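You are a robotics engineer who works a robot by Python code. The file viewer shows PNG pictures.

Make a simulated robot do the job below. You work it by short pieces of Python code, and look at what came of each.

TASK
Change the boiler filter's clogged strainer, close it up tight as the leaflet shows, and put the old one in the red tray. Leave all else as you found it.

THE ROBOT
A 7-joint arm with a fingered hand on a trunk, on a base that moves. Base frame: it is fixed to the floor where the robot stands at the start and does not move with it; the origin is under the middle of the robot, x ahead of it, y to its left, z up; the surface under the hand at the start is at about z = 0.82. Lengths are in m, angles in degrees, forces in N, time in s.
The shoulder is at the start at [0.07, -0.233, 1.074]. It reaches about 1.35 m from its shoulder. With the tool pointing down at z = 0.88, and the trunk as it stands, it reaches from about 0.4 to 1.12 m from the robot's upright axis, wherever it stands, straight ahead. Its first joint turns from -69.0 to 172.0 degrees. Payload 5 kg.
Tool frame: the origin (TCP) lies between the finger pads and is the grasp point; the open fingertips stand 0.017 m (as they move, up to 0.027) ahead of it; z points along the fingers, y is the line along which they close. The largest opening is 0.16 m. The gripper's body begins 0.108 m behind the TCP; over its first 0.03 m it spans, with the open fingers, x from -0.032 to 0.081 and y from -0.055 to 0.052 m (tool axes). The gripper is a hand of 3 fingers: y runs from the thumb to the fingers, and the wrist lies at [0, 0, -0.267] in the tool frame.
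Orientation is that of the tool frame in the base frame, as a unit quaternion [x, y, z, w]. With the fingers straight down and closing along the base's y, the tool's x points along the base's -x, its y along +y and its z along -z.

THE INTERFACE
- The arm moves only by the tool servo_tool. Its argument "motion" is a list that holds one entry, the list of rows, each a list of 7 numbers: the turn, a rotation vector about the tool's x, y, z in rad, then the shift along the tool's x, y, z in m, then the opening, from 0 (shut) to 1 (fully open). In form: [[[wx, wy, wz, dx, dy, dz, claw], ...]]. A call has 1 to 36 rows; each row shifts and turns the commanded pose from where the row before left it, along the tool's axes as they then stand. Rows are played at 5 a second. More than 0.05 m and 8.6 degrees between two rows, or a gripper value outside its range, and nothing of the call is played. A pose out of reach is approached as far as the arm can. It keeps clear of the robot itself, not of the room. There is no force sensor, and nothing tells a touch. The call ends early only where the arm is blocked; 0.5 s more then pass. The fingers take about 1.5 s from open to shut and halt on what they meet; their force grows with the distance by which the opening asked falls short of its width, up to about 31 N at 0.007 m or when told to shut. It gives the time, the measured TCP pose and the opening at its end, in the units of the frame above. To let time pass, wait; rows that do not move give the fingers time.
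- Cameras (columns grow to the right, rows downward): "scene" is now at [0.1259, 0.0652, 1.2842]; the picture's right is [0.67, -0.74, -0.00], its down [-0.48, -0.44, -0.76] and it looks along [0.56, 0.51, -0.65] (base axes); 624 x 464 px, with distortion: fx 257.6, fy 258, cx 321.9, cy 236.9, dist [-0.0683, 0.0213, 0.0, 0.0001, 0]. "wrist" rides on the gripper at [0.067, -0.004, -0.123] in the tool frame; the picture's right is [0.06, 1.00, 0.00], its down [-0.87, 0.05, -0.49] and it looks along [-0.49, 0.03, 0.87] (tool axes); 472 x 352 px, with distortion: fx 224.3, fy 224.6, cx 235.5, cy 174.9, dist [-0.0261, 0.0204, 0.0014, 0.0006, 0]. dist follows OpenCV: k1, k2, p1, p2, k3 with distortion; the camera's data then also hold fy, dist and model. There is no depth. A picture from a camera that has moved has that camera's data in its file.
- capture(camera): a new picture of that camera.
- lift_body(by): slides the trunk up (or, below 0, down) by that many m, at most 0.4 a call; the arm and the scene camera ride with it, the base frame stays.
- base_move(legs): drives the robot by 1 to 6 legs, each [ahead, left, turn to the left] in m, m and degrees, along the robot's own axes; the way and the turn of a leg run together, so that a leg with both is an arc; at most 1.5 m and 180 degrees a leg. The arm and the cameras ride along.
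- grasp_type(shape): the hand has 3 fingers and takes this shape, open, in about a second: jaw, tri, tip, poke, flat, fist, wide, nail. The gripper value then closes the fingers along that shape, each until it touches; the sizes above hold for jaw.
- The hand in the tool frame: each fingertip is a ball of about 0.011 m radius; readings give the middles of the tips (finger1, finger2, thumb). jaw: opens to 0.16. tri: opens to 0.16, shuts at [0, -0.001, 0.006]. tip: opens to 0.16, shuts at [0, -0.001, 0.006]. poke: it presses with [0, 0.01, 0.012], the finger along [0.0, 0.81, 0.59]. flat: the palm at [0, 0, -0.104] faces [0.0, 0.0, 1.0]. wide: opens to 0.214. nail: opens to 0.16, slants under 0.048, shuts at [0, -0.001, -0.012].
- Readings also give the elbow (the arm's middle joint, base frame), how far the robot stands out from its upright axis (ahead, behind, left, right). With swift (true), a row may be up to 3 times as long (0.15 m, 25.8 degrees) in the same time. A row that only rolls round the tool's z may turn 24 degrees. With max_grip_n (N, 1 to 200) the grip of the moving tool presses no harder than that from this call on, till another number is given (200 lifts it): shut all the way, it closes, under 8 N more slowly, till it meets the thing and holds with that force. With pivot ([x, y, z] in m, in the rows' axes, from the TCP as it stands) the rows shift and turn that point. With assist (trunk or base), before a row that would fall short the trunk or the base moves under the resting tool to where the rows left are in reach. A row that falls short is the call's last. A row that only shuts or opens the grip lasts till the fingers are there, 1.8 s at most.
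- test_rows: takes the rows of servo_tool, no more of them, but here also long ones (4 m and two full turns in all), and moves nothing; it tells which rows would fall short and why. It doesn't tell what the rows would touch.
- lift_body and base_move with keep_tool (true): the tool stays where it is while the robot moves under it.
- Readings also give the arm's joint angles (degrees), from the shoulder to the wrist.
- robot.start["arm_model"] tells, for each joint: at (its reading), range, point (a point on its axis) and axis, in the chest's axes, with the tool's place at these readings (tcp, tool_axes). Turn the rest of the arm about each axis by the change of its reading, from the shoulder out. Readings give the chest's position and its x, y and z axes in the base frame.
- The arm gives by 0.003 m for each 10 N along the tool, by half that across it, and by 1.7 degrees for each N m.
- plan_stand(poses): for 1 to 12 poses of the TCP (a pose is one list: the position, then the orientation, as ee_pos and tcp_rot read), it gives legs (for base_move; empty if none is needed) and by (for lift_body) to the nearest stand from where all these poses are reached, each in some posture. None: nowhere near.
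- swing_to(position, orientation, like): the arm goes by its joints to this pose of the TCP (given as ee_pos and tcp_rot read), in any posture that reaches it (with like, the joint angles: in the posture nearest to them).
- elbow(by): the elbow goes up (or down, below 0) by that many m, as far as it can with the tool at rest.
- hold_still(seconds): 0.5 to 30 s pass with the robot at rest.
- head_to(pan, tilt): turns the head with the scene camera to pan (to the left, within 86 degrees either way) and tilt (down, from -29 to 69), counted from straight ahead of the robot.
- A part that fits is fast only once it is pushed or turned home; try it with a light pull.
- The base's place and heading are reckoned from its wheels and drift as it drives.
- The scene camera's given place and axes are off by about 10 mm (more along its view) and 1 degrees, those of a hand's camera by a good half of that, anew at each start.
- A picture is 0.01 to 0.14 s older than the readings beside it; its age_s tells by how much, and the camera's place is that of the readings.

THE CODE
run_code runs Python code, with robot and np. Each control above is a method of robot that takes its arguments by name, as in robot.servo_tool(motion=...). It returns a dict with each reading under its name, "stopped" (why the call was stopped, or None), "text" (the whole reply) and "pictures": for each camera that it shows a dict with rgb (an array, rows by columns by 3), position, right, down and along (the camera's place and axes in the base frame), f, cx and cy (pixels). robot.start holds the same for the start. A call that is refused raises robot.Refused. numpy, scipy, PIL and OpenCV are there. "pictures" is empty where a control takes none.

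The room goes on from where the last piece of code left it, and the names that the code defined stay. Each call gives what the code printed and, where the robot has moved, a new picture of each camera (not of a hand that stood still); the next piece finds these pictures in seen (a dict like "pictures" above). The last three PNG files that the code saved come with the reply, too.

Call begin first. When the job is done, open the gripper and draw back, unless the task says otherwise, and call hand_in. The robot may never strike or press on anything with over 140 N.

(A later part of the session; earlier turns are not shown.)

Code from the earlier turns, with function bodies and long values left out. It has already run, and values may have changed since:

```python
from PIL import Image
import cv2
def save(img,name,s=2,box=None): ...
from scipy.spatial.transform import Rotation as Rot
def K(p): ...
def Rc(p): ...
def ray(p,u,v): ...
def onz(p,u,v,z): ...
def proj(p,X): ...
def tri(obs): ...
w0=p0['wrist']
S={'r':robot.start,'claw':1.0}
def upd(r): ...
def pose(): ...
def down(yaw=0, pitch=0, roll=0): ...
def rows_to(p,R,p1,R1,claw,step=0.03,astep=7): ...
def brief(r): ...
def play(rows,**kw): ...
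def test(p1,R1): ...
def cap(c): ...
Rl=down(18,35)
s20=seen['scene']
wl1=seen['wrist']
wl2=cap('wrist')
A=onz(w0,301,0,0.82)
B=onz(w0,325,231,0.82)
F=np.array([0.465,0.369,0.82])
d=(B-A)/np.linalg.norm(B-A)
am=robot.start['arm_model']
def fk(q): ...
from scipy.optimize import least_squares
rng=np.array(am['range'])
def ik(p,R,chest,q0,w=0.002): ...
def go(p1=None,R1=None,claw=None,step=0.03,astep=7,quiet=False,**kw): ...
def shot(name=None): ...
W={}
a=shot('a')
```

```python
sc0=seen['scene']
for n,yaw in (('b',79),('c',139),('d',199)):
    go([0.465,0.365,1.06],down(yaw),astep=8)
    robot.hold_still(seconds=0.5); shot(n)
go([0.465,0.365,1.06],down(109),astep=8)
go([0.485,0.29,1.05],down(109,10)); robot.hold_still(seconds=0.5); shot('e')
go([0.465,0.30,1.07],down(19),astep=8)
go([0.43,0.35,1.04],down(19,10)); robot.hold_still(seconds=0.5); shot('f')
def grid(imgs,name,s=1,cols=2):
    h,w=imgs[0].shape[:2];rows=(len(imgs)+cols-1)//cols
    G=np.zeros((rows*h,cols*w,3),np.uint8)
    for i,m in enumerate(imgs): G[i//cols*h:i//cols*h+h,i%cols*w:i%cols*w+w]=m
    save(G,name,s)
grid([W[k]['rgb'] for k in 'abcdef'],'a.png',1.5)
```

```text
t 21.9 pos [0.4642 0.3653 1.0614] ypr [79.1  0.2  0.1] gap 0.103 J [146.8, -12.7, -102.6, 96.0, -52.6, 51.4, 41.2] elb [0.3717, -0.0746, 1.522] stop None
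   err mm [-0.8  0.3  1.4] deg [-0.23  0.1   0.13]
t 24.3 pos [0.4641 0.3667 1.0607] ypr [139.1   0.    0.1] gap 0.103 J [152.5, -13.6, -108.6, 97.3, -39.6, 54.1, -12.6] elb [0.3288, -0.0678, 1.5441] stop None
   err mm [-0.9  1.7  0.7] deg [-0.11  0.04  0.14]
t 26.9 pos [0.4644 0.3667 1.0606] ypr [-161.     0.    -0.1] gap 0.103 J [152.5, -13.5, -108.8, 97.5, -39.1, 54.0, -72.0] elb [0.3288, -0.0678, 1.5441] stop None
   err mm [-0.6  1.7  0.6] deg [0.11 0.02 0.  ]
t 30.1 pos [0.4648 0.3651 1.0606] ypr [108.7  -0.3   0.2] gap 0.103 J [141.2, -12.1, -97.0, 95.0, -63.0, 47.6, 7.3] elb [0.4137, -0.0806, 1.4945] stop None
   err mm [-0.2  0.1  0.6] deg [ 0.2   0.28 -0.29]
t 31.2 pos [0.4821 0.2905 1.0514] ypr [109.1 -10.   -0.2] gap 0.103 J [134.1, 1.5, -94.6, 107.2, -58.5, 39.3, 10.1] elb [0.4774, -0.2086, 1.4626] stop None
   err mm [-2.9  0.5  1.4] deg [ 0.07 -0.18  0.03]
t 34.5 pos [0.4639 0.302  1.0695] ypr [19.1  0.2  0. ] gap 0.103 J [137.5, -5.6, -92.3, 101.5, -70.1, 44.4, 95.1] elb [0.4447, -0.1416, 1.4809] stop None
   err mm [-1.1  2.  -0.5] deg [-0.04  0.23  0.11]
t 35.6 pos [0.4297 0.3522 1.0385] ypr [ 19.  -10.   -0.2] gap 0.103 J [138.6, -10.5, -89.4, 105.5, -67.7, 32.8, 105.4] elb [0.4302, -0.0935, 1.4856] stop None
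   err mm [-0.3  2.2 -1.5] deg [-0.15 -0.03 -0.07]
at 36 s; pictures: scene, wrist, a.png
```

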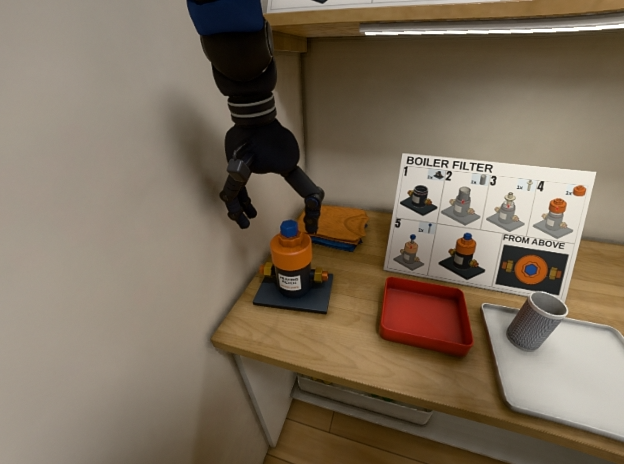

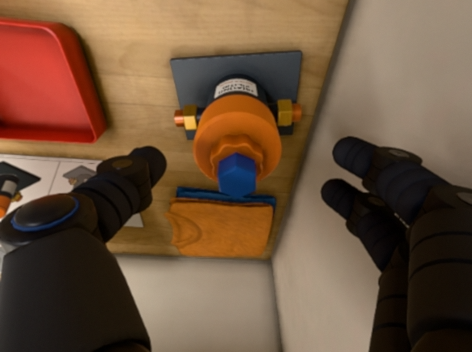

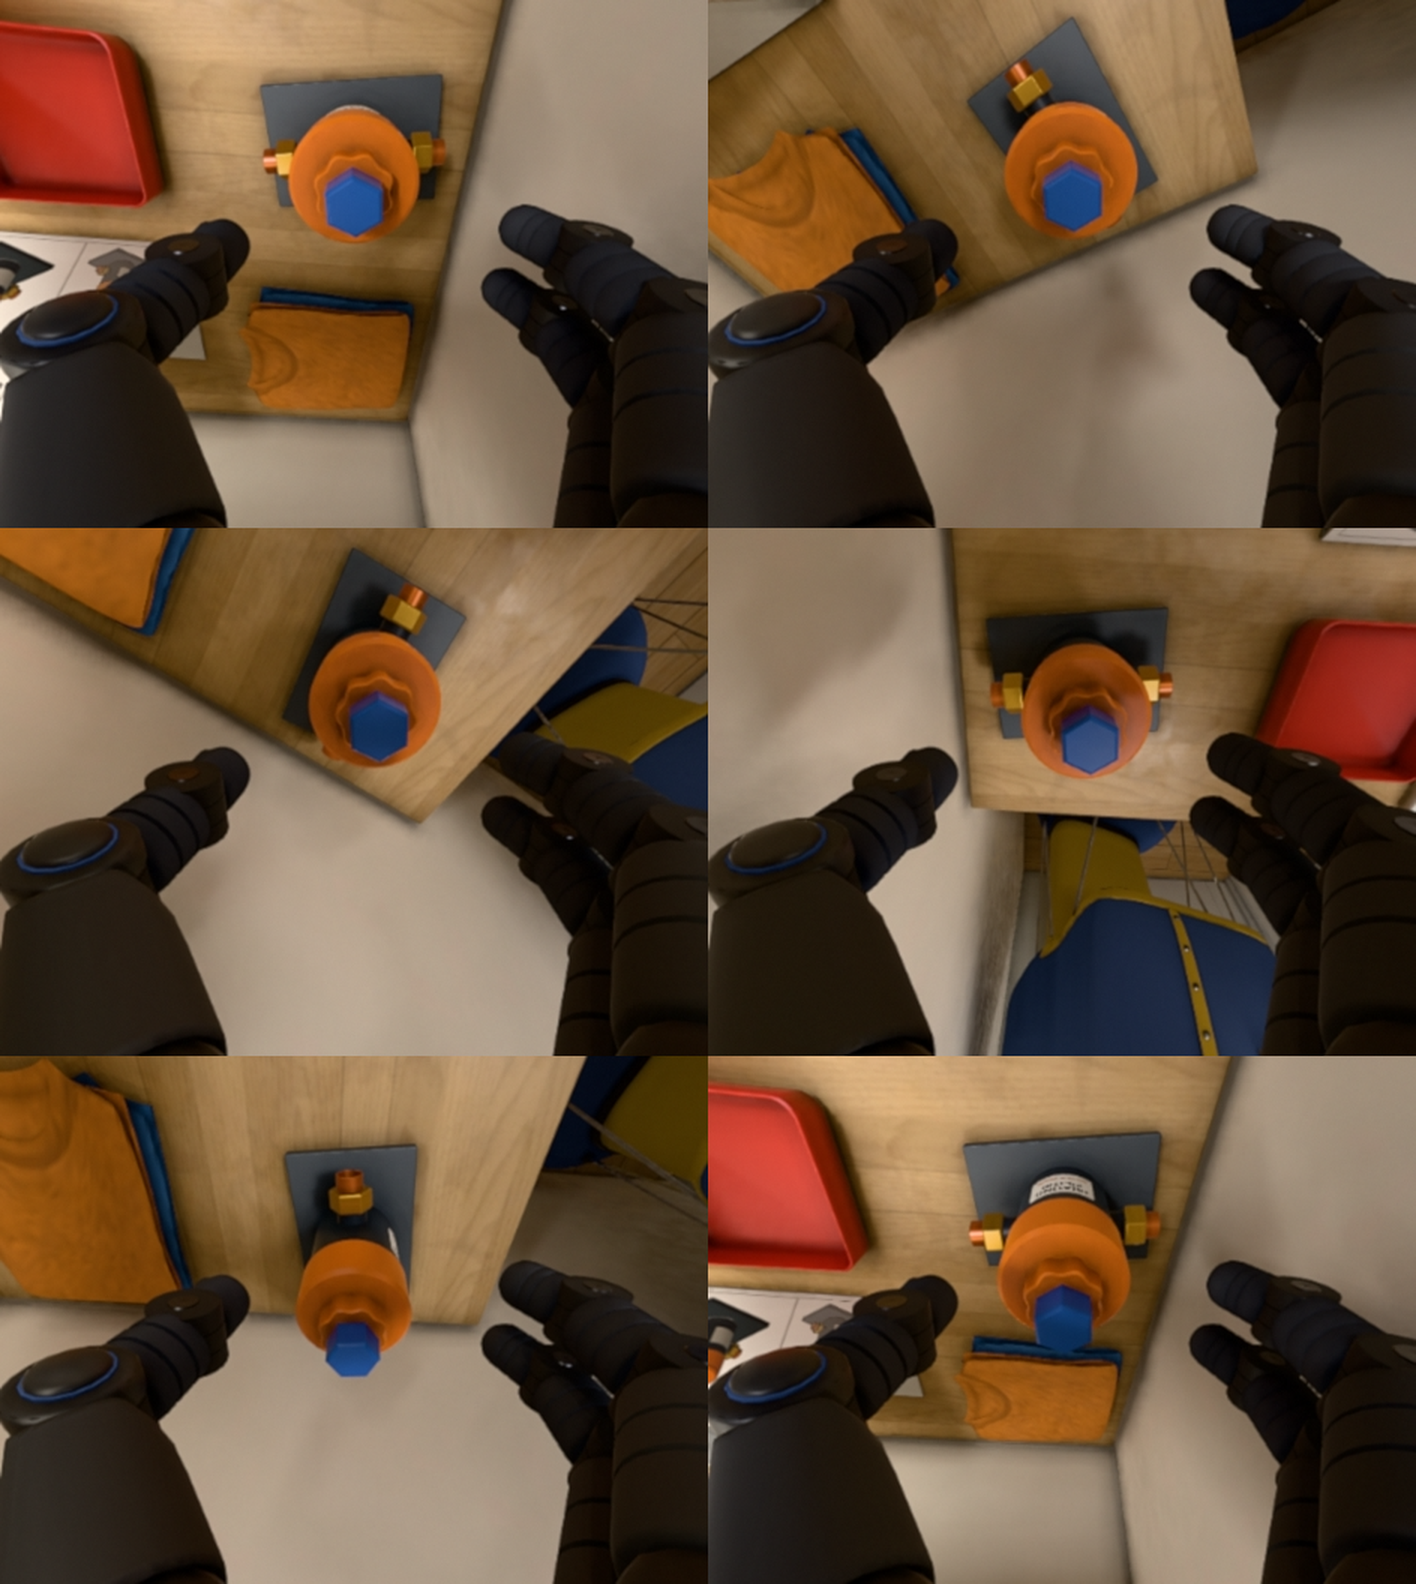

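```python
from scipy.spatial import ConvexHull
from scipy import ndimage as ndi
def corr(p,c):
    q=dict(p);R=Rc(p);R2=R@Rot.from_rotvec(c[3:6]).as_matrix()
    q['position']=np.array(p['position'])+R@c[:3];q['right'],q['down'],q['along']=R2.T;return q
def contour(mask,up=4):
    cs,_=cv2.findContours(mask.astype(np.uint8),cv2.RETR_EXTERNAL,cv2.CHAIN_APPROX_NONE)
    return cs
def upimg(p,up=4): return cv2.resize(p['rgb'],None,fx=up,fy=up,interpolation=cv2.INTER_CUBIC).astype(float)
def blob_contour(mask,seed,up=4):
    lab,n=ndi.label(mask); l=lab[int(seed[1]*up),int(seed[0]*up)]
    m=ndi.binary_fill_holes(lab==l); c=max(contour(m),key=len)[:,0].astype(float)
    return (c+0.5)/up-0.5
def hull_dist(P,pts):
    eq=ConvexHull(P).equations; return (pts@eq[:,:2].T+eq[:,2]).max(1)
def circ(x,y,z,r,n=72,ph=0): 
    t=np.arange(n)*2*np.pi/n+ph; return np.c_[x+r*np.cos(t),y+r*np.sin(t),np.full(n,z)]
obs={'a':dict(FR=(174.5,56.5),FL=(294.5,49.2),BR=(186.5,137.2),BL=(289.2,131.8)),
'b':dict(FR=(243.2,11.2),BR=(172.5,67.2),FL=(299.2,119.8)),
'c':dict(BR=(235.2,13.2),FR=(310.5,59.2),BL=(188.5,126.5)),
'd':dict(BL=(185.8,60.5),BR=(306.5,53.2),FL=(196.5,139.8),FR=(300.5,135.2)),
'e':dict(BR=(190.5,64.5),FR=(277.8,58.5)),
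'f':dict(FR=(169.8,59.2),FL=(301.8,50.5),BR=(186.5,139.2),BL=(293.8,134.5))}
seeds=dict(a=(236,136),b=(243,134),c=(253,134),d=(254,140),e=(235,195),f=(236,178))
BC={};OC={}
for k in 'abcdef':
    I=upimg(W[k]);r,g,b=I[...,0],I[...,1],I[...,2]
    blue=(b>0.62*r+12)&(b>g*0.9)
    yy,xx=np.mgrid[:I.shape[0],:I.shape[1]]
    blue&=np.hypot(xx/4-seeds[k][0],yy/4-seeds[k][1])<29
    BC[k]=blob_contour(blue,seeds[k])[::4]
    org=((r-g)/(r+1)>0.42)&(r>70)|blue
    org=ndi.binary_closing(org,iterations=6)
    org=ndi.binary_opening(ndi.binary_fill_holes(org),structure=cv2.getStructuringElement(cv2.MORPH_ELLIPSE,(41,41)))
    OC[k]=blob_contour(org,seeds[k])[::6]
def draw(p,sets,box,s=5):
    im=cv2.resize(p['rgb'][box[1]:box[3],box[0]:box[2]],None,fx=s,fy=s,interpolation=cv2.INTER_CUBIC).copy()
    cols=[(0,255,0),(255,255,0),(255,0,255),(0,255,255),(255,255,255),(255,0,0)]
    for i,P in enumerate(sets):
        for u,v in P: cv2.circle(im,(int(round((u-box[0]+.5)*s-.5)),int(round((v-box[1]+.5)*s-.5))),1,cols[i%6],-1)
    return im
grid([draw(W[k],[BC[k],OC[k],list(obs[k].values())],(160,5,320,220),3) for k in 'abcdef'],'a.png',1,3)
```

```text
at 36 s; pictures: a.png
```

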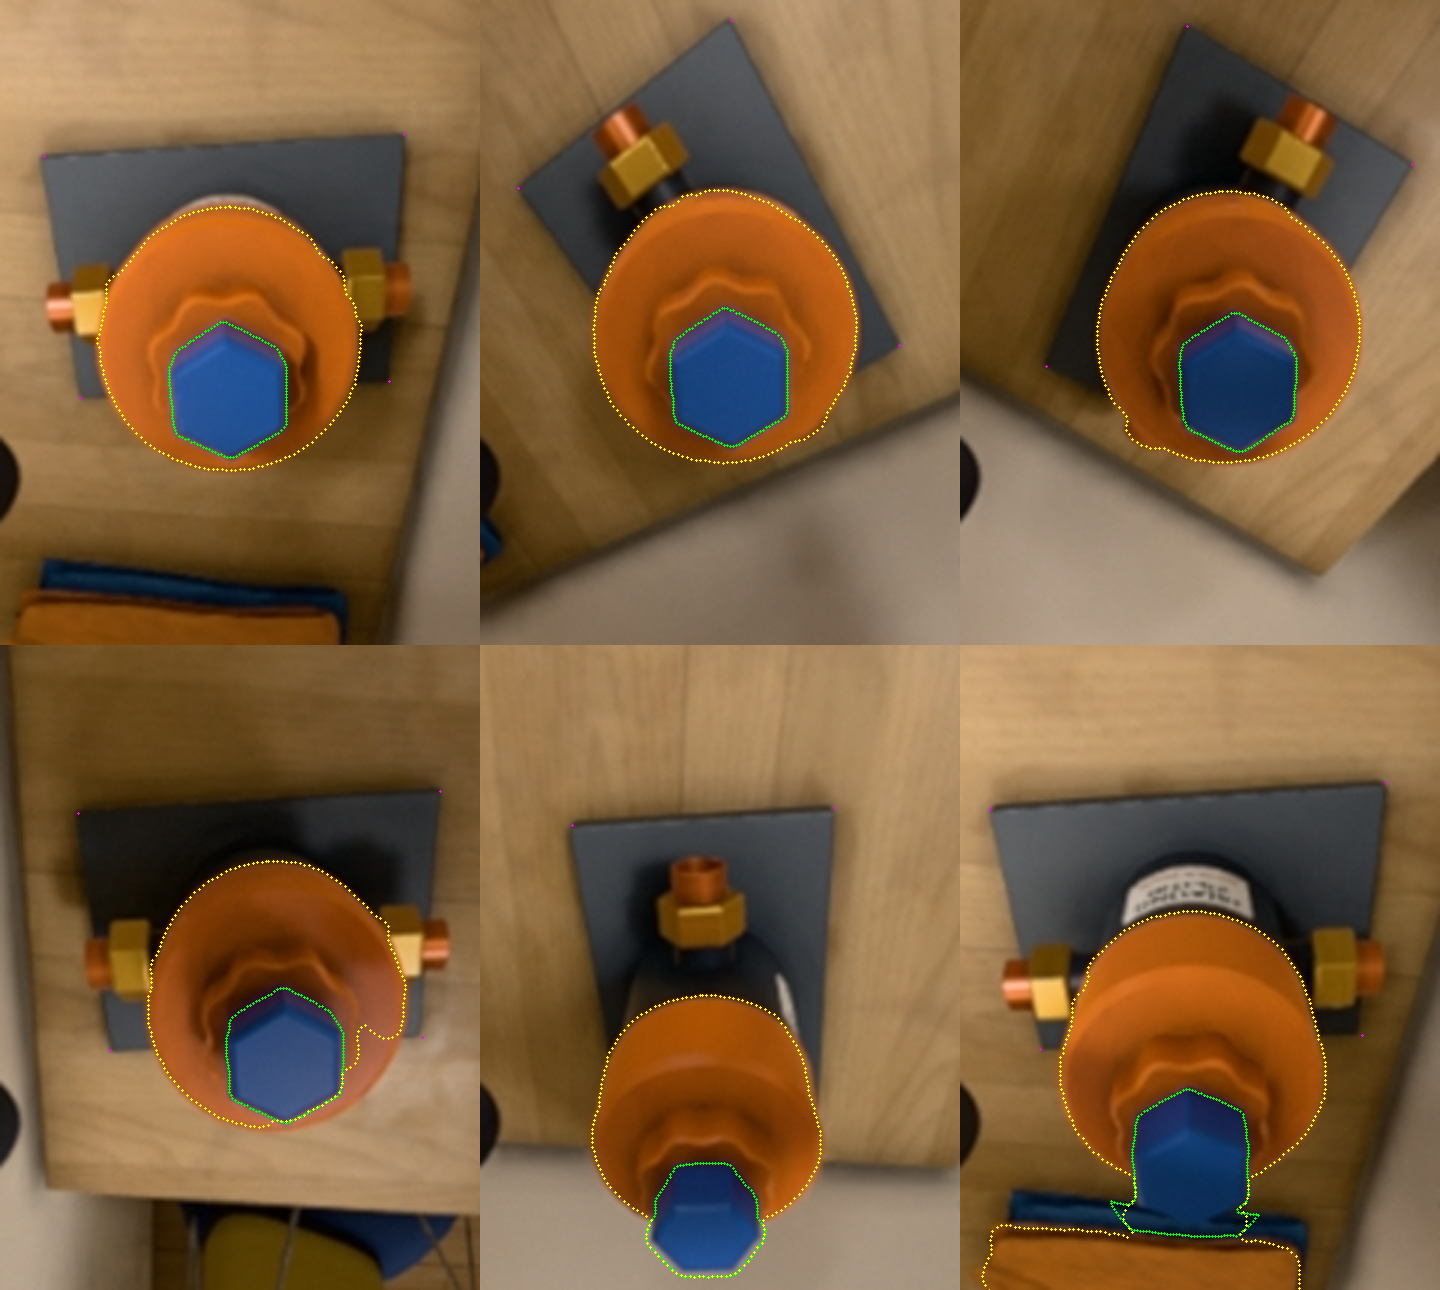

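```python
BC['f']=BC['f'][BC['f'][:,1]<183];OC['f']=OC['f'][OC['f'][:,1]<175];OC['e']=OC['e'][OC['e'][:,1]<188]
names='fx fy hexR hexph hz1 hz0 capR cz1 cz0 pyaw pw pd pz'.split()
def res(x,ks='abcdef',free=True):
    c=x[:6];g=dict(zip(names,x[6:19]));out=[]
    H=np.r_[circ(g['fx'],g['fy'],g['hz1'],g['hexR'],6,g['hexph']),circ(g['fx'],g['fy'],g['hz0'],g['hexR'],6,g['hexph'])]
    Cc=np.r_[circ(g['fx'],g['fy'],g['cz1'],g['capR']),circ(g['fx'],g['fy'],g['cz0'],g['capR'])]
    u=np.array([np.cos(g['pyaw']),np.sin(g['pyaw']),0]);v=np.array([-u[1],u[0],0]);o=np.array([g['fx'],g['fy'],g['pz']])
    P=dict(FR=o-u*g['pd']-v*g['pw'],FL=o-u*g['pd']+v*g['pw'],BR=o+u*g['pd']-v*g['pw'],BL=o+u*g['pd']+v*g['pw'])
    for i,k in enumerate(ks):
        e=x[19+6*i:25+6*i]
        p=corr(W[k],c+e)
        out.append(hull_dist(proj(p,H),BC[k])*0.3);out.append(hull_dist(proj(p,Cc),OC[k])*0.3)
        for n,uv in obs[k].items(): out.append((proj(p,P[n])[0]-uv)*0.8)
        out.append(e[:3]/0.0005*0.5);out.append(e[3:]/0.003*0.5)
    out.append(c[:3]/0.005*.5);out.append(c[3:]/0.01*.5)
    return np.concatenate(out)
x0=np.r_[np.zeros(6),0.465,0.367,0.018,np.radians(24),1.01,0.985,0.046,0.97,0.92,np.radians(24),0.085,0.06,0.826,np.zeros(36)]
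s=least_squares(res,x0,loss='soft_l1',f_scale=0.4,x_scale=0.01)
print(s.x[:3]*1000,np.degrees(s.x[3:6]));print(dict(zip(names,s.x[6:19].round(4))));print(np.sqrt(np.mean(s.fun**2)))
print(s.x[19:].reshape(6,6)*[1000,1000,1000,57,57,57])
cov=np.linalg.inv(s.jac.T@s.jac)*0.25;print(np.sqrt(np.diag(cov))[:19]*1000)
CW=s.x[:6].copy();G=dict(zip(names,s.x[6:19]))
print(np.degrees(G['hexph']),np.degrees(G['pyaw']))
print(S['r']['fingertips'])
p=corr(W['f'],CW);tp,tR=W['f']['tcp']
tips=tp+tR.apply(np.array(S['r']['fingertips']))
Image.fromarray(draw(p,[proj(p,tips),proj(W['f'],tips)],(100,100,400,240),4)).save('a.png')
```

```text
[-7.738   0.1299 -0.3398] [ 0.2357 -0.1441  0.0699]
{'fx': np.float64(0.4634), 'fy': np.float64(0.3581), 'hexR': np.float64(0.0178), 'hexph': np.float64(0.4398), 'hz1': np.float64(1.0092), 'hz0': np.float64(0.9889), 'capR': np.float64(0.0436), 'cz1': np.float64(0.9607), 'cz0': np.float64(0.9201), 'pyaw': np.float64(0.4431), 'pw': np.float64(0.0867), 'pd': np.float64(0.0608), 'pz': np.float64(0.8225)}
0.37238243503348745
[[-0.1465 -0.0565 -0.1807  0.2442 -0.0506 -0.0308]
 [-0.2942  0.0184  0.7312  0.0125  0.0033  0.0133]
 [ 0.4868  0.2214  0.2189 -0.1357  0.0861  0.0166]
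 [ 0.0566 -0.1465 -1.5601 -0.108  -0.0501 -0.0477]
 [-0.0182  0.2357 -0.1152 -0.0552  0.0425  0.011 ]
 [-0.0081 -0.2642  0.1216  0.2437 -0.036   0.0426]]
[ 0.7945  2.1412  4.4294  3.8241  4.2453  6.4805  0.4567  0.4059  0.2794
 14.4986  3.9053  3.8096  0.642   3.9508  3.9961  8.2721  1.4249  1.0193
  5.3994]
25.200324934328012 25.388706401247866
[[0.015, 0.0618, 0.0058], [-0.0147, 0.0619, 0.0061], [0.0002, -0.0647, 0.0039]]
at 36 s; pictures: a.png
```

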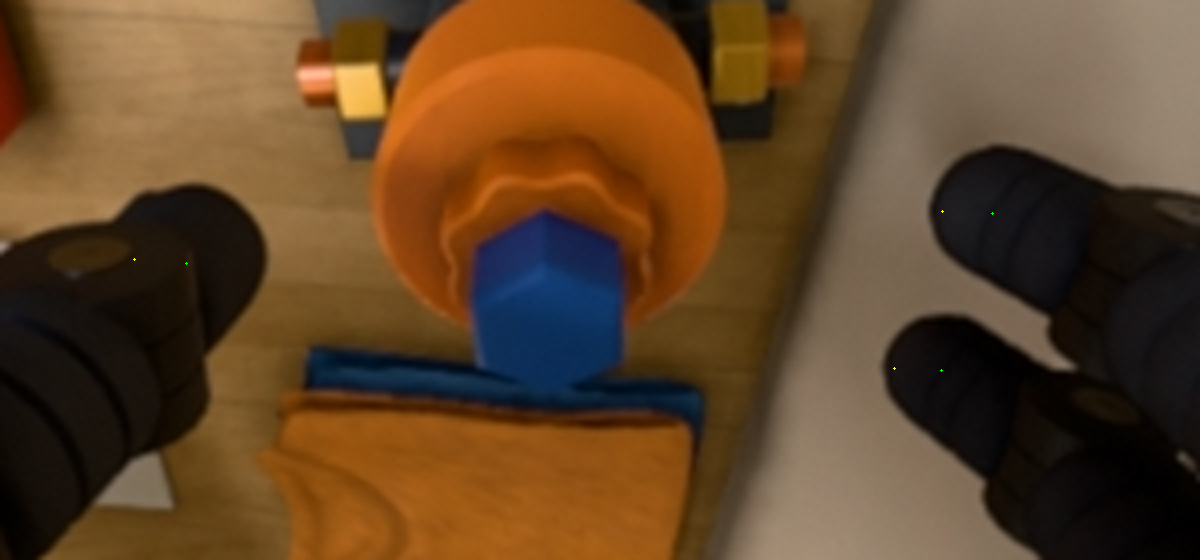

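```python
tipuv=np.array([(349.75,153.1),(335.9,193.4),(148.1,163.9)])
def res2(x): return np.r_[res(x),(proj(corr(W['f'],x[:6]),tips)-tipuv).ravel()*0.6]
s=least_squares(res2,s.x,loss='soft_l1',f_scale=0.4,x_scale=0.01)
print(s.x[:3]*1000,np.degrees(s.x[3:6]));print({k:float(v) for k,v in zip(names,s.x[6:19].round(4))},s.fun[-6:]/0.6)
CW=s.x[:6].copy();G=dict(zip(names,s.x[6:19]))
FX,FY=G['fx'],G['fy']
def settle(p=None,R=None,n=2,tol=0.0005,**kw):
    # trim the commanded pose so that the measured pose meets the wanted one
    for i in range(n):
        upd(robot.hold_still(seconds=0.5))
        pm,Rm=pose(); e=np.array(p)-pm; er=(R*Rm.inv())
        if np.linalg.norm(e)<tol and er.magnitude()<0.005: break
        go(S['cmd'][0]+e,er*S['cmd'][1] if er.magnitude()>0.004 else None,quiet=True,**kw)
    upd(robot.hold_still(seconds=0.5))
    pm,Rm=pose(); print('settled',pm,'err mm',((pm-p)*1000).round(1),'deg',np.degrees((Rm*R.inv()).as_rotvec()).round(2),'gap',S['r']['finger_gap'])
go([FX,FY,1.06],down(25.3),0.38)
go([FX,FY,1.035],down(25.3))
settle([FX,FY,1.035],down(25.3))
print(S['r']['fingertips'])
a=shot('g');sc=cap('scene')
save(a['rgb'],'a.png',4,(130,70,370,250));save(sc['rgb'],'b.png',6,(230,160,350,320))
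```

```text
[-8.6107  0.2277  0.5044] [ 0.2367  0.0078 -0.2433]
{'fx': 0.4636, 'fy': 0.3581, 'hexR': 0.0177, 'hexph': 0.445, 'hz1': 1.0094, 'hz0': 0.9891, 'capR': 0.0434, 'cz1': 0.9611, 'cz0': 0.9207, 'pyaw': 0.4497, 'pw': 0.0862, 'pd': 0.0605, 'pz': 0.8236} [-0.685   0.2224 -0.1302 -0.738  -1.6803  0.6647]
t 37.6 pos [0.4621 0.3574 1.0579] ypr [25.5  0.   0.5] gap 0.0589 J [138.1, -11.2, -93.8, 95.8, -67.8, 44.7, 89.3] elb [0.4365, -0.0859, 1.4785] stop None
   err mm [-1.5 -0.7 -2.1] deg [0.42 0.21 0.24]
t 38.5 pos [0.4629 0.3593 1.034 ] ypr [25.4 -0.2 -0.2] gap 0.0601 J [136.6, -11.8, -94.3, 96.9, -67.4, 42.6, 90.4] elb [0.4443, -0.0809, 1.4661] stop None
   err mm [-0.7  1.2 -1. ] deg [-0.06 -0.25  0.13]
settled [0.4644 0.3569 1.0356] err mm [ 0.8 -1.2  0.6] deg [ 0.03 -0.11  0.13] gap 0.0601
[[0.0145, 0.04, 0.0059], [-0.0156, 0.0402, 0.0051], [0.0001, -0.0418, 0.0049]]
at 42 s; pictures: scene, wrist, a.png, b.png
```

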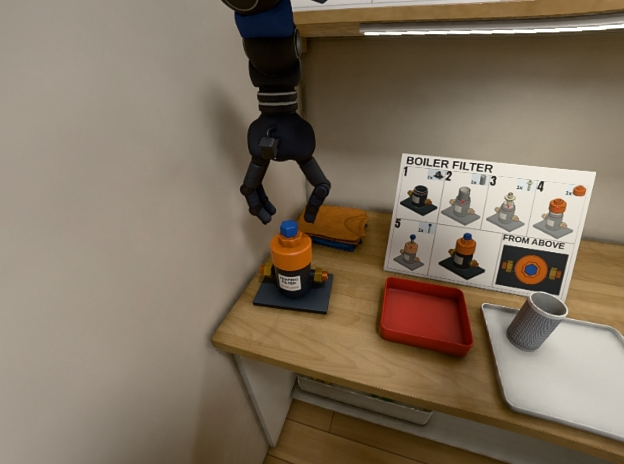

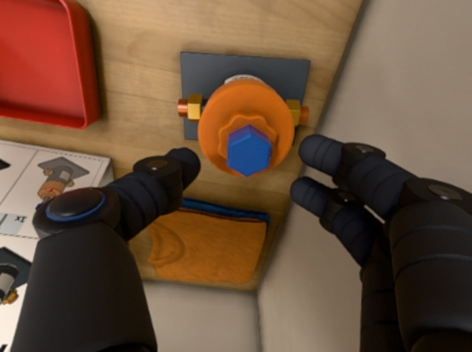

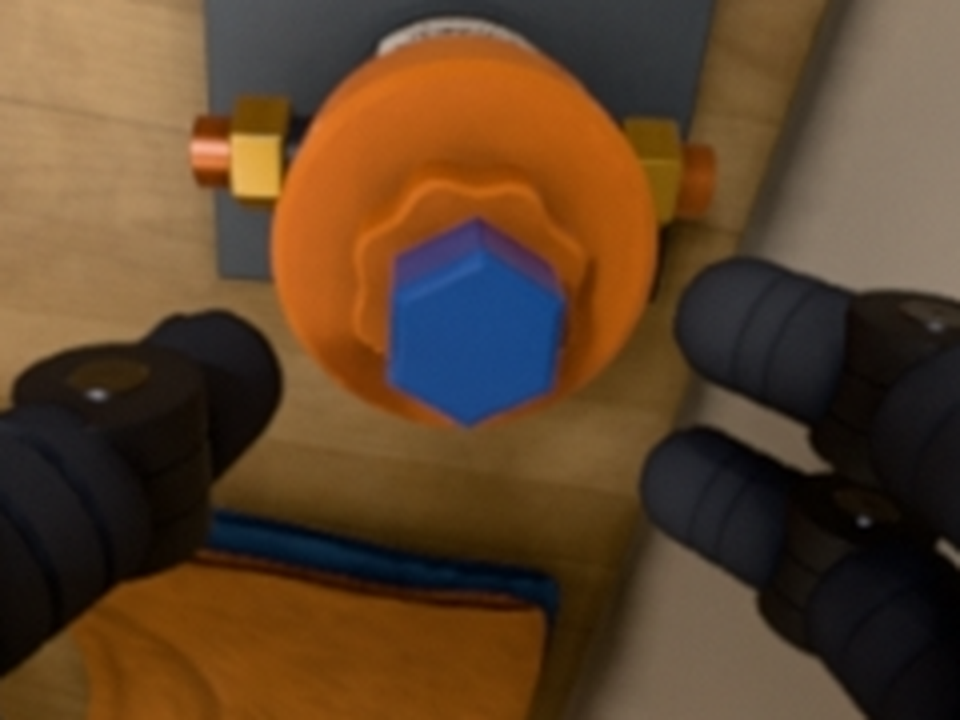

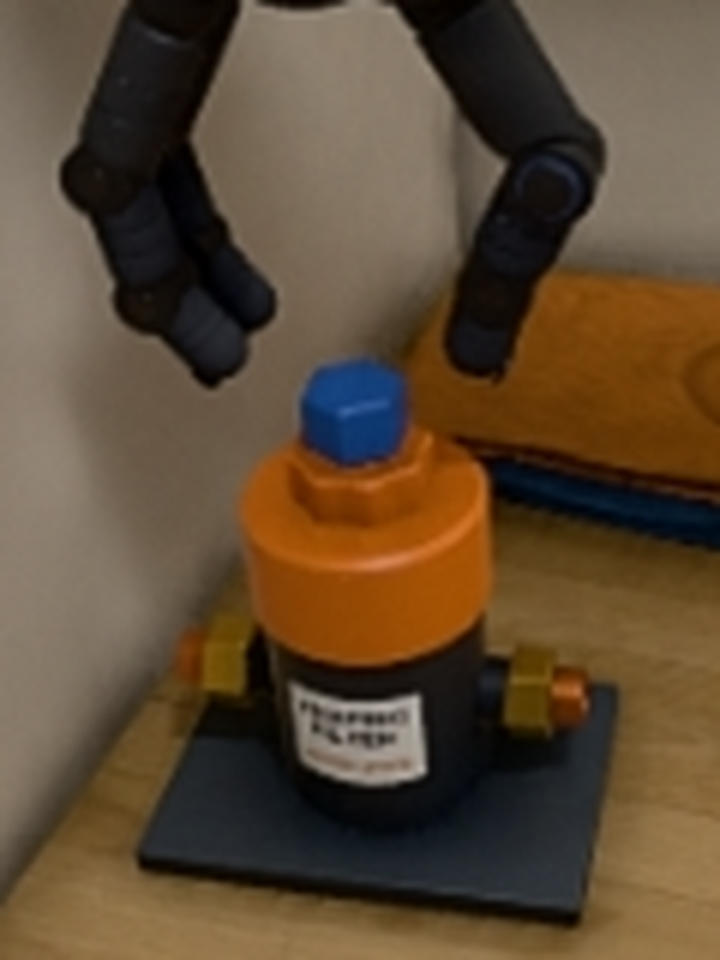

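```python
def blend(a=0.4):
    pm,Rm=pose();p,R=S['cmd']
    S['cmd']=(p+a*(pm-p),Rot.from_rotvec(a*(Rm*R.inv()).as_rotvec())*R)
def fgo(p1=None,R1=None,claw=None,a=0.4,**kw):
    r=go(p1,R1,claw,**kw)
    if not r['stopped']: blend(a)
    return r
def grip(claw,n=None):
    kw={} if n is None else dict(max_grip_n=n)
    r=play([[0,0,0,0,0,0,claw]]+[[0,0,0,0,0,0,claw]]*2,**kw); brief(r); print('   tips',r['fingertips']); return r
S['cmd']=(np.array([FX+0.0005,FY-0.0007,1.0353]),down(25.4))
fgo([FX,FY,1.005],down(25.4),step=0.01)
grip(0.0,12)
a=shot('h');sc=cap('scene')
go([FX,FY,1.013],step=0.002)
a2=shot('i');sc2=cap('scene');print(S['r']['fingertips'])
grid([draw(a,[],(170,90,330,250),4),draw(a2,[],(170,90,330,250),4),draw(sc,[],(250,190,330,270),8),draw(sc2,[],(250,190,330,270),8)],'a.png')
```

```text
t 42.8 pos [0.4616 0.3578 1.0057] ypr [25.4 -0.1 -0.1] gap 0.0601 J [134.6, -12.1, -95.0, 98.5, -66.3, 40.1, 91.9] elb [0.4564, -0.0768, 1.45] stop None
   err mm [-2.  -0.3  0.7] deg [-0.09 -0.14  0.03]
t 45.1 pos [0.4615 0.3578 1.0057] ypr [25.4 -0.1 -0. ] gap 0.0251 J [134.6, -12.1, -95.0, 98.6, -66.3, 40.1, 91.9] elb [0.4587, -0.0788, 1.4532] stop None
   tips [[0.0152, 0.0195, 0.0061], [-0.0155, 0.0255, 0.0064], [-0.0003, -0.0239, 0.0043]]
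t 46.2 pos [0.4634 0.3573 1.0123] ypr [25.4 -0.1 -0.1] gap 0.0237 J [135.1, -12.0, -94.9, 98.0, -66.7, 40.8, 91.2] elb [0.4552, -0.0797, 1.4521] stop None
   err mm [-0.2 -0.8 -0.7] deg [-0.05 -0.08  0.02]
[[0.0147, 0.0181, 0.0067], [-0.0155, 0.0255, 0.0064], [-0.0001, -0.0237, 0.0055]]
at 46 s; pictures: scene, wrist, a.png
```

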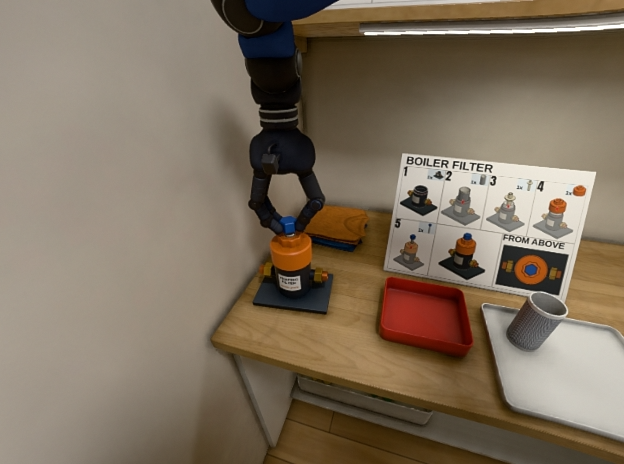

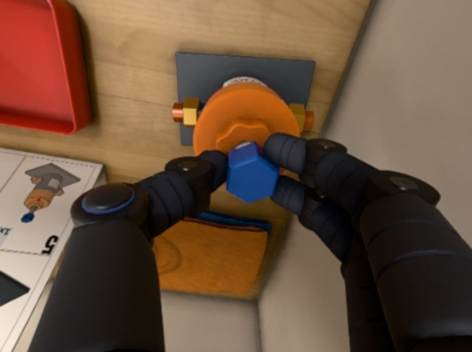

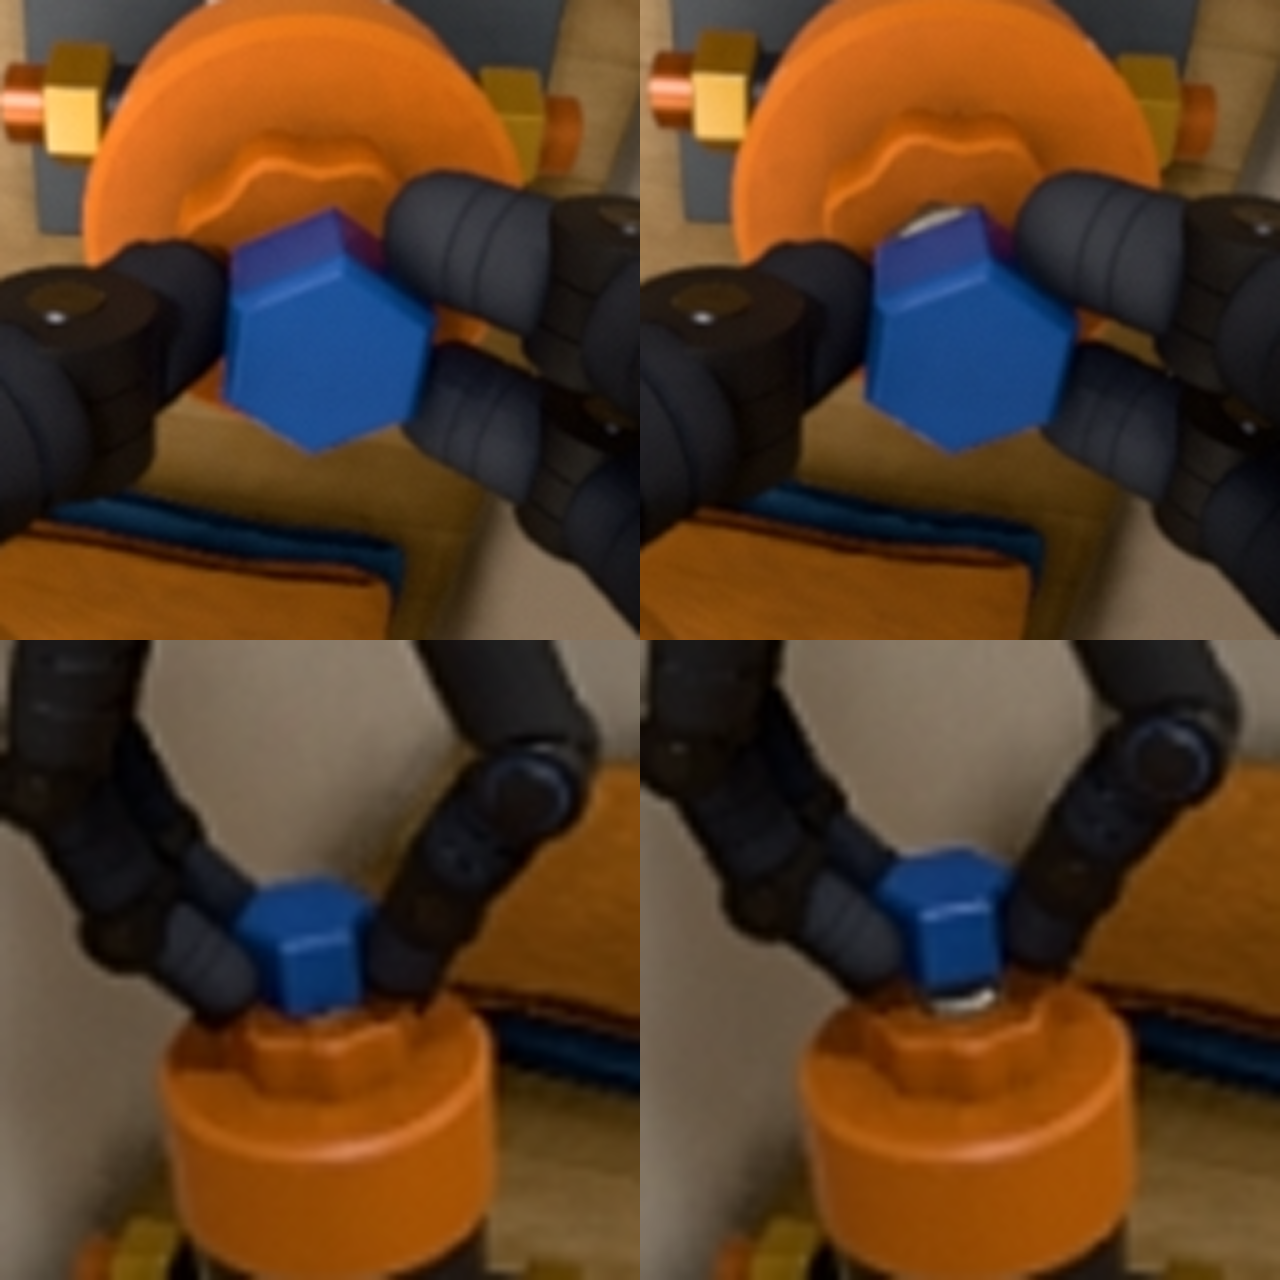

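```python
go([FX,FY,1.005],step=0.004)
grip(0.38)
fgo([FX,FY,1.05],step=0.02)
fgo([FX+0.02,FY-0.06,1.08])
ims=[]
for sh in ('tri','tip','nail','jaw'):
    r=upd(robot.grasp_type(shape=sh));print(sh,r['fingertips'])
    for c in (0.5,0.3,0.17):
        r=play([[0,0,0,0,0,0,c]]*2,max_grip_n=12);print('  ',c,r['finger_gap'],r['fingertips'])
    ims.append(draw(shot(),[],(120,90,380,260),2.5));
grid(ims,'a.png')
```

```text
t 47.1 pos [0.4635 0.3575 1.0057] ypr [25.4 -0.1 -0.1] gap 0.024 J [134.5, -12.1, -95.0, 98.3, -66.6, 40.1, 91.6] elb [0.4542, -0.0761, 1.4543] stop None
   err mm [-0.1 -0.6  0.7] deg [-0.05 -0.08  0.02]
t 48.8 pos [0.4632 0.3602 1.0056] ypr [25.4 -0.1 -0. ] gap 0.06 J [134.5, -12.1, -95.0, 98.3, -66.5, 40.1, 91.6] elb [0.4542, -0.0761, 1.4543] stop None
   tips [[0.0143, 0.0413, 0.0075], [-0.0151, 0.0408, 0.0057], [0.0001, -0.042, 0.0047]]
t 49.9 pos [0.4625 0.3578 1.0504] ypr [25.4 -0.1 -0. ] gap 0.0601 J [137.6, -11.4, -93.9, 96.1, -68.0, 44.0, 89.3] elb [0.4353, -0.0868, 1.4733] stop None
   err mm [-1.1 -0.3  0.4] deg [ 0.06 -0.06  0.02]
t 51.0 pos [0.482 0.297 1.082] ypr [25.4 -0.1 -0. ] gap 0.0601 J [139.1, -5.1, -94.4, 99.9, -69.4, 45.8, 86.3] elb [0.4364, -0.1454, 1.4918] stop None
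   err mm [-1.6 -1.1  2. ] deg [ 0.04 -0.03  0.01]
tri [[0.0151, 0.0886, 0.0069], [-0.0155, 0.089, 0.0071], [0.0, -0.0894, 0.0056]]
   0.5 0.0798 [[0.0144, 0.049, 0.0056], [-0.0148, 0.0491, 0.0062], [0.0, -0.0534, 0.0047]]
   0.3 0.0463 [[0.0147, 0.0336, 0.0075], [-0.0151, 0.0342, 0.007], [-0.0005, -0.0357, 0.0054]]
   0.17 0.0266 [[0.0148, 0.0247, 0.0067], [-0.014, 0.0241, 0.0063], [0.0001, -0.0243, 0.0056]]
tip [[0.0156, 0.086, 0.0082], [-0.0154, 0.0855, 0.0075], [0.0001, -0.0889, 0.0058]]
   0.5 0.0798 [[0.0148, 0.0497, 0.0057], [-0.0143, 0.0496, 0.0055], [0.0002, -0.0514, 0.0061]]
   0.3 0.0472 [[0.015, 0.0334, 0.0063], [-0.0149, 0.0339, 0.0062], [-0.0006, -0.0359, 0.0051]]
   0.17 0.0267 [[0.0145, 0.0228, 0.0062], [-0.0158, 0.0233, 0.0069], [0.0006, -0.0243, 0.0043]]
nail [[0.015, 0.0877, 0.0083], [-0.0154, 0.0845, 0.0081], [0.0001, -0.089, 0.0057]]
   0.5 0.0799 [[0.0151, 0.05, 0.0052], [-0.0146, 0.0504, 0.0057], [0.0001, -0.0534, 0.0047]]
   0.3 0.0483 [[0.0154, 0.0345, -0.0126], [-0.0156, 0.0337, -0.0121], [-0.0004, -0.0358, -0.0128]]
   0.17 0.0273 [[0.0146, 0.0238, -0.0119], [-0.0158, 0.024, -0.0112], [-0.0001, -0.0266, -0.0136]]
jaw [[0.0155, 0.0852, 0.0077], [-0.0148, 0.085, 0.0082], [-0.0001, -0.0877, 0.0063]]
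   0.5 0.0804 [[0.0153, 0.05, 0.0066], [-0.0147, 0.0501, 0.0066], [-0.0003, -0.0523, 0.0049]]
   0.3 0.0478 [[0.0146, 0.0345, 0.0063], [-0.0144, 0.0356, 0.0063], [0.0002, -0.036, 0.0052]]
   0.17 0.0262 [[0.015, 0.0244, 0.0065], [-0.0155, 0.0244, 0.0067], [-0.0006, -0.0251, 0.0043]]
at 75 s; pictures: scene, wrist, a.png
```

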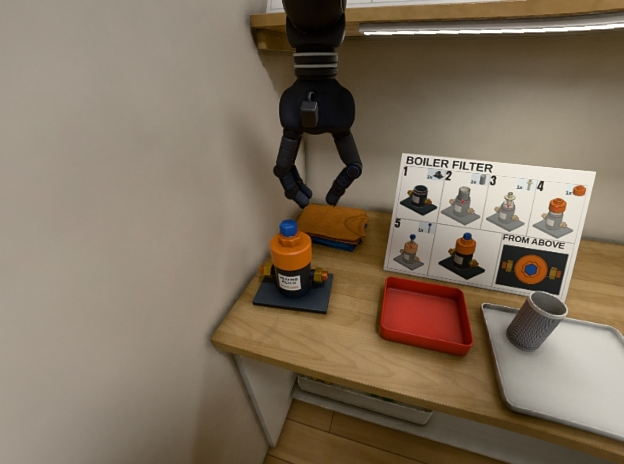

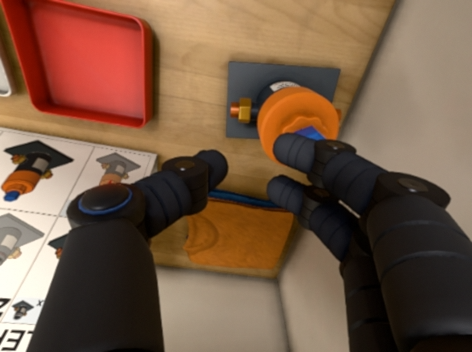

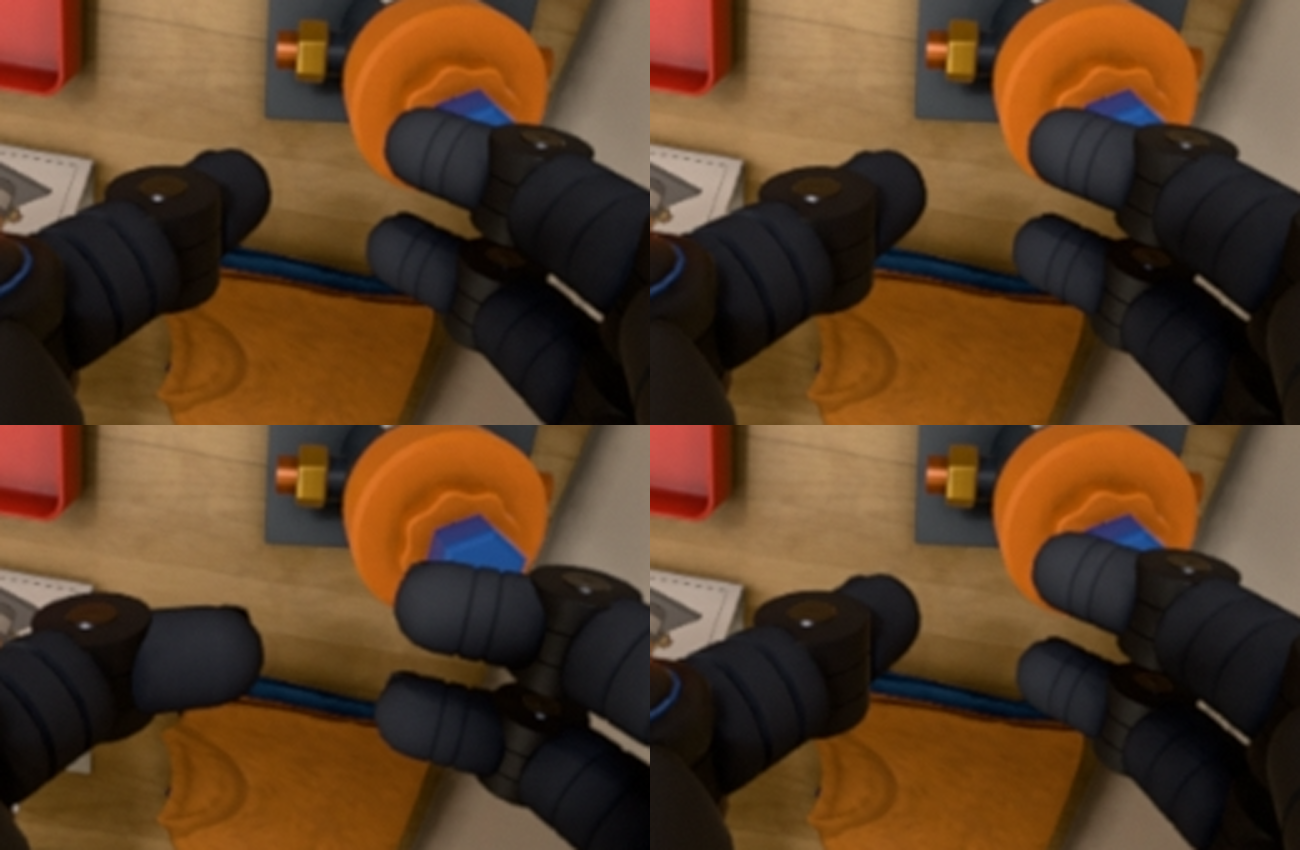

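```python
def wshot(name=None,wait=True):
    if wait: upd(robot.hold_still(seconds=0.5))
    p=shot(); q=corr(p,CW)
    if name: V[name]=q
    return q
V={}
fgo([0.56,0.08,1.08],down(19),0.75); wshot('r1')
fgo([0.60,-0.10,1.05],down(19)); wshot('s1')
fgo([0.60,-0.10,1.02],down(109),astep=8); wshot('s2')
fgo([0.57,-0.22,1.04],down(109,15)); wshot('s3')
fgo([0.54,-0.15,1.04],down(19,10),astep=8); wshot('s4')
robot.head_to(pan=10,tilt=38)
sc1=cap('scene')
grid([V[k]['rgb'] for k in ('r1','s1','s2','s3','s4')],'a.png',1.5)
```

```text
t 77.1 pos [0.5585 0.0799 1.0794] ypr [18.9 -0.   0.1] gap 0.1166 J [141.5, 14.9, -105.2, 112.9, -67.7, 45.0, 81.6] elb [0.4207, -0.343, 1.498] stop None
   err mm [-1.5 -0.1 -0.6] deg [ 0.11  0.02 -0.13]
t 79.6 pos [ 0.6006 -0.1011  1.0489] ypr [18.9 -0.   0.1] gap 0.1166 J [143.1, 29.9, -115.4, 118.7, -71.1, 41.0, 66.6] elb [0.3865, -0.4836, 1.4675] stop None
   err mm [ 0.6 -1.1 -1.1] deg [ 0.11  0.02 -0.13]
t 83.1 pos [ 0.6023 -0.1025  1.0208] ypr [109.   -0.2   0.5] gap 0.1166 J [145.6, 28.0, -122.0, 120.5, -63.5, 40.2, -21.0] elb [0.3768, -0.4716, 1.4822] stop None
   err mm [ 2.3 -2.5  0.8] deg [ 0.08  0.51 -0.04]
t 85.1 pos [ 0.5696 -0.2208  1.0409] ypr [109.  -15.4  -0.2] gap 0.1166 J [147.3, 49.4, -122.7, 123.0, -67.9, 45.6, -33.5] elb [0.2986, -0.6395, 1.3896] stop None
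   err mm [-0.4 -0.8  0.9] deg [ 0.41 -0.05 -0.06]
t 89.1 pos [ 0.5386 -0.1486  1.0394] ypr [ 18.8 -10.   -0. ] gap 0.1166 J [148.0, 40.4, -113.2, 134.0, -68.2, 32.3, 74.6] elb [0.3206, -0.5702, 1.4506] stop None
   err mm [-1.4  1.4 -0.6] deg [-0.03 -0.   -0.17]
at 91 s; pictures: scene, wrist, a.png
```

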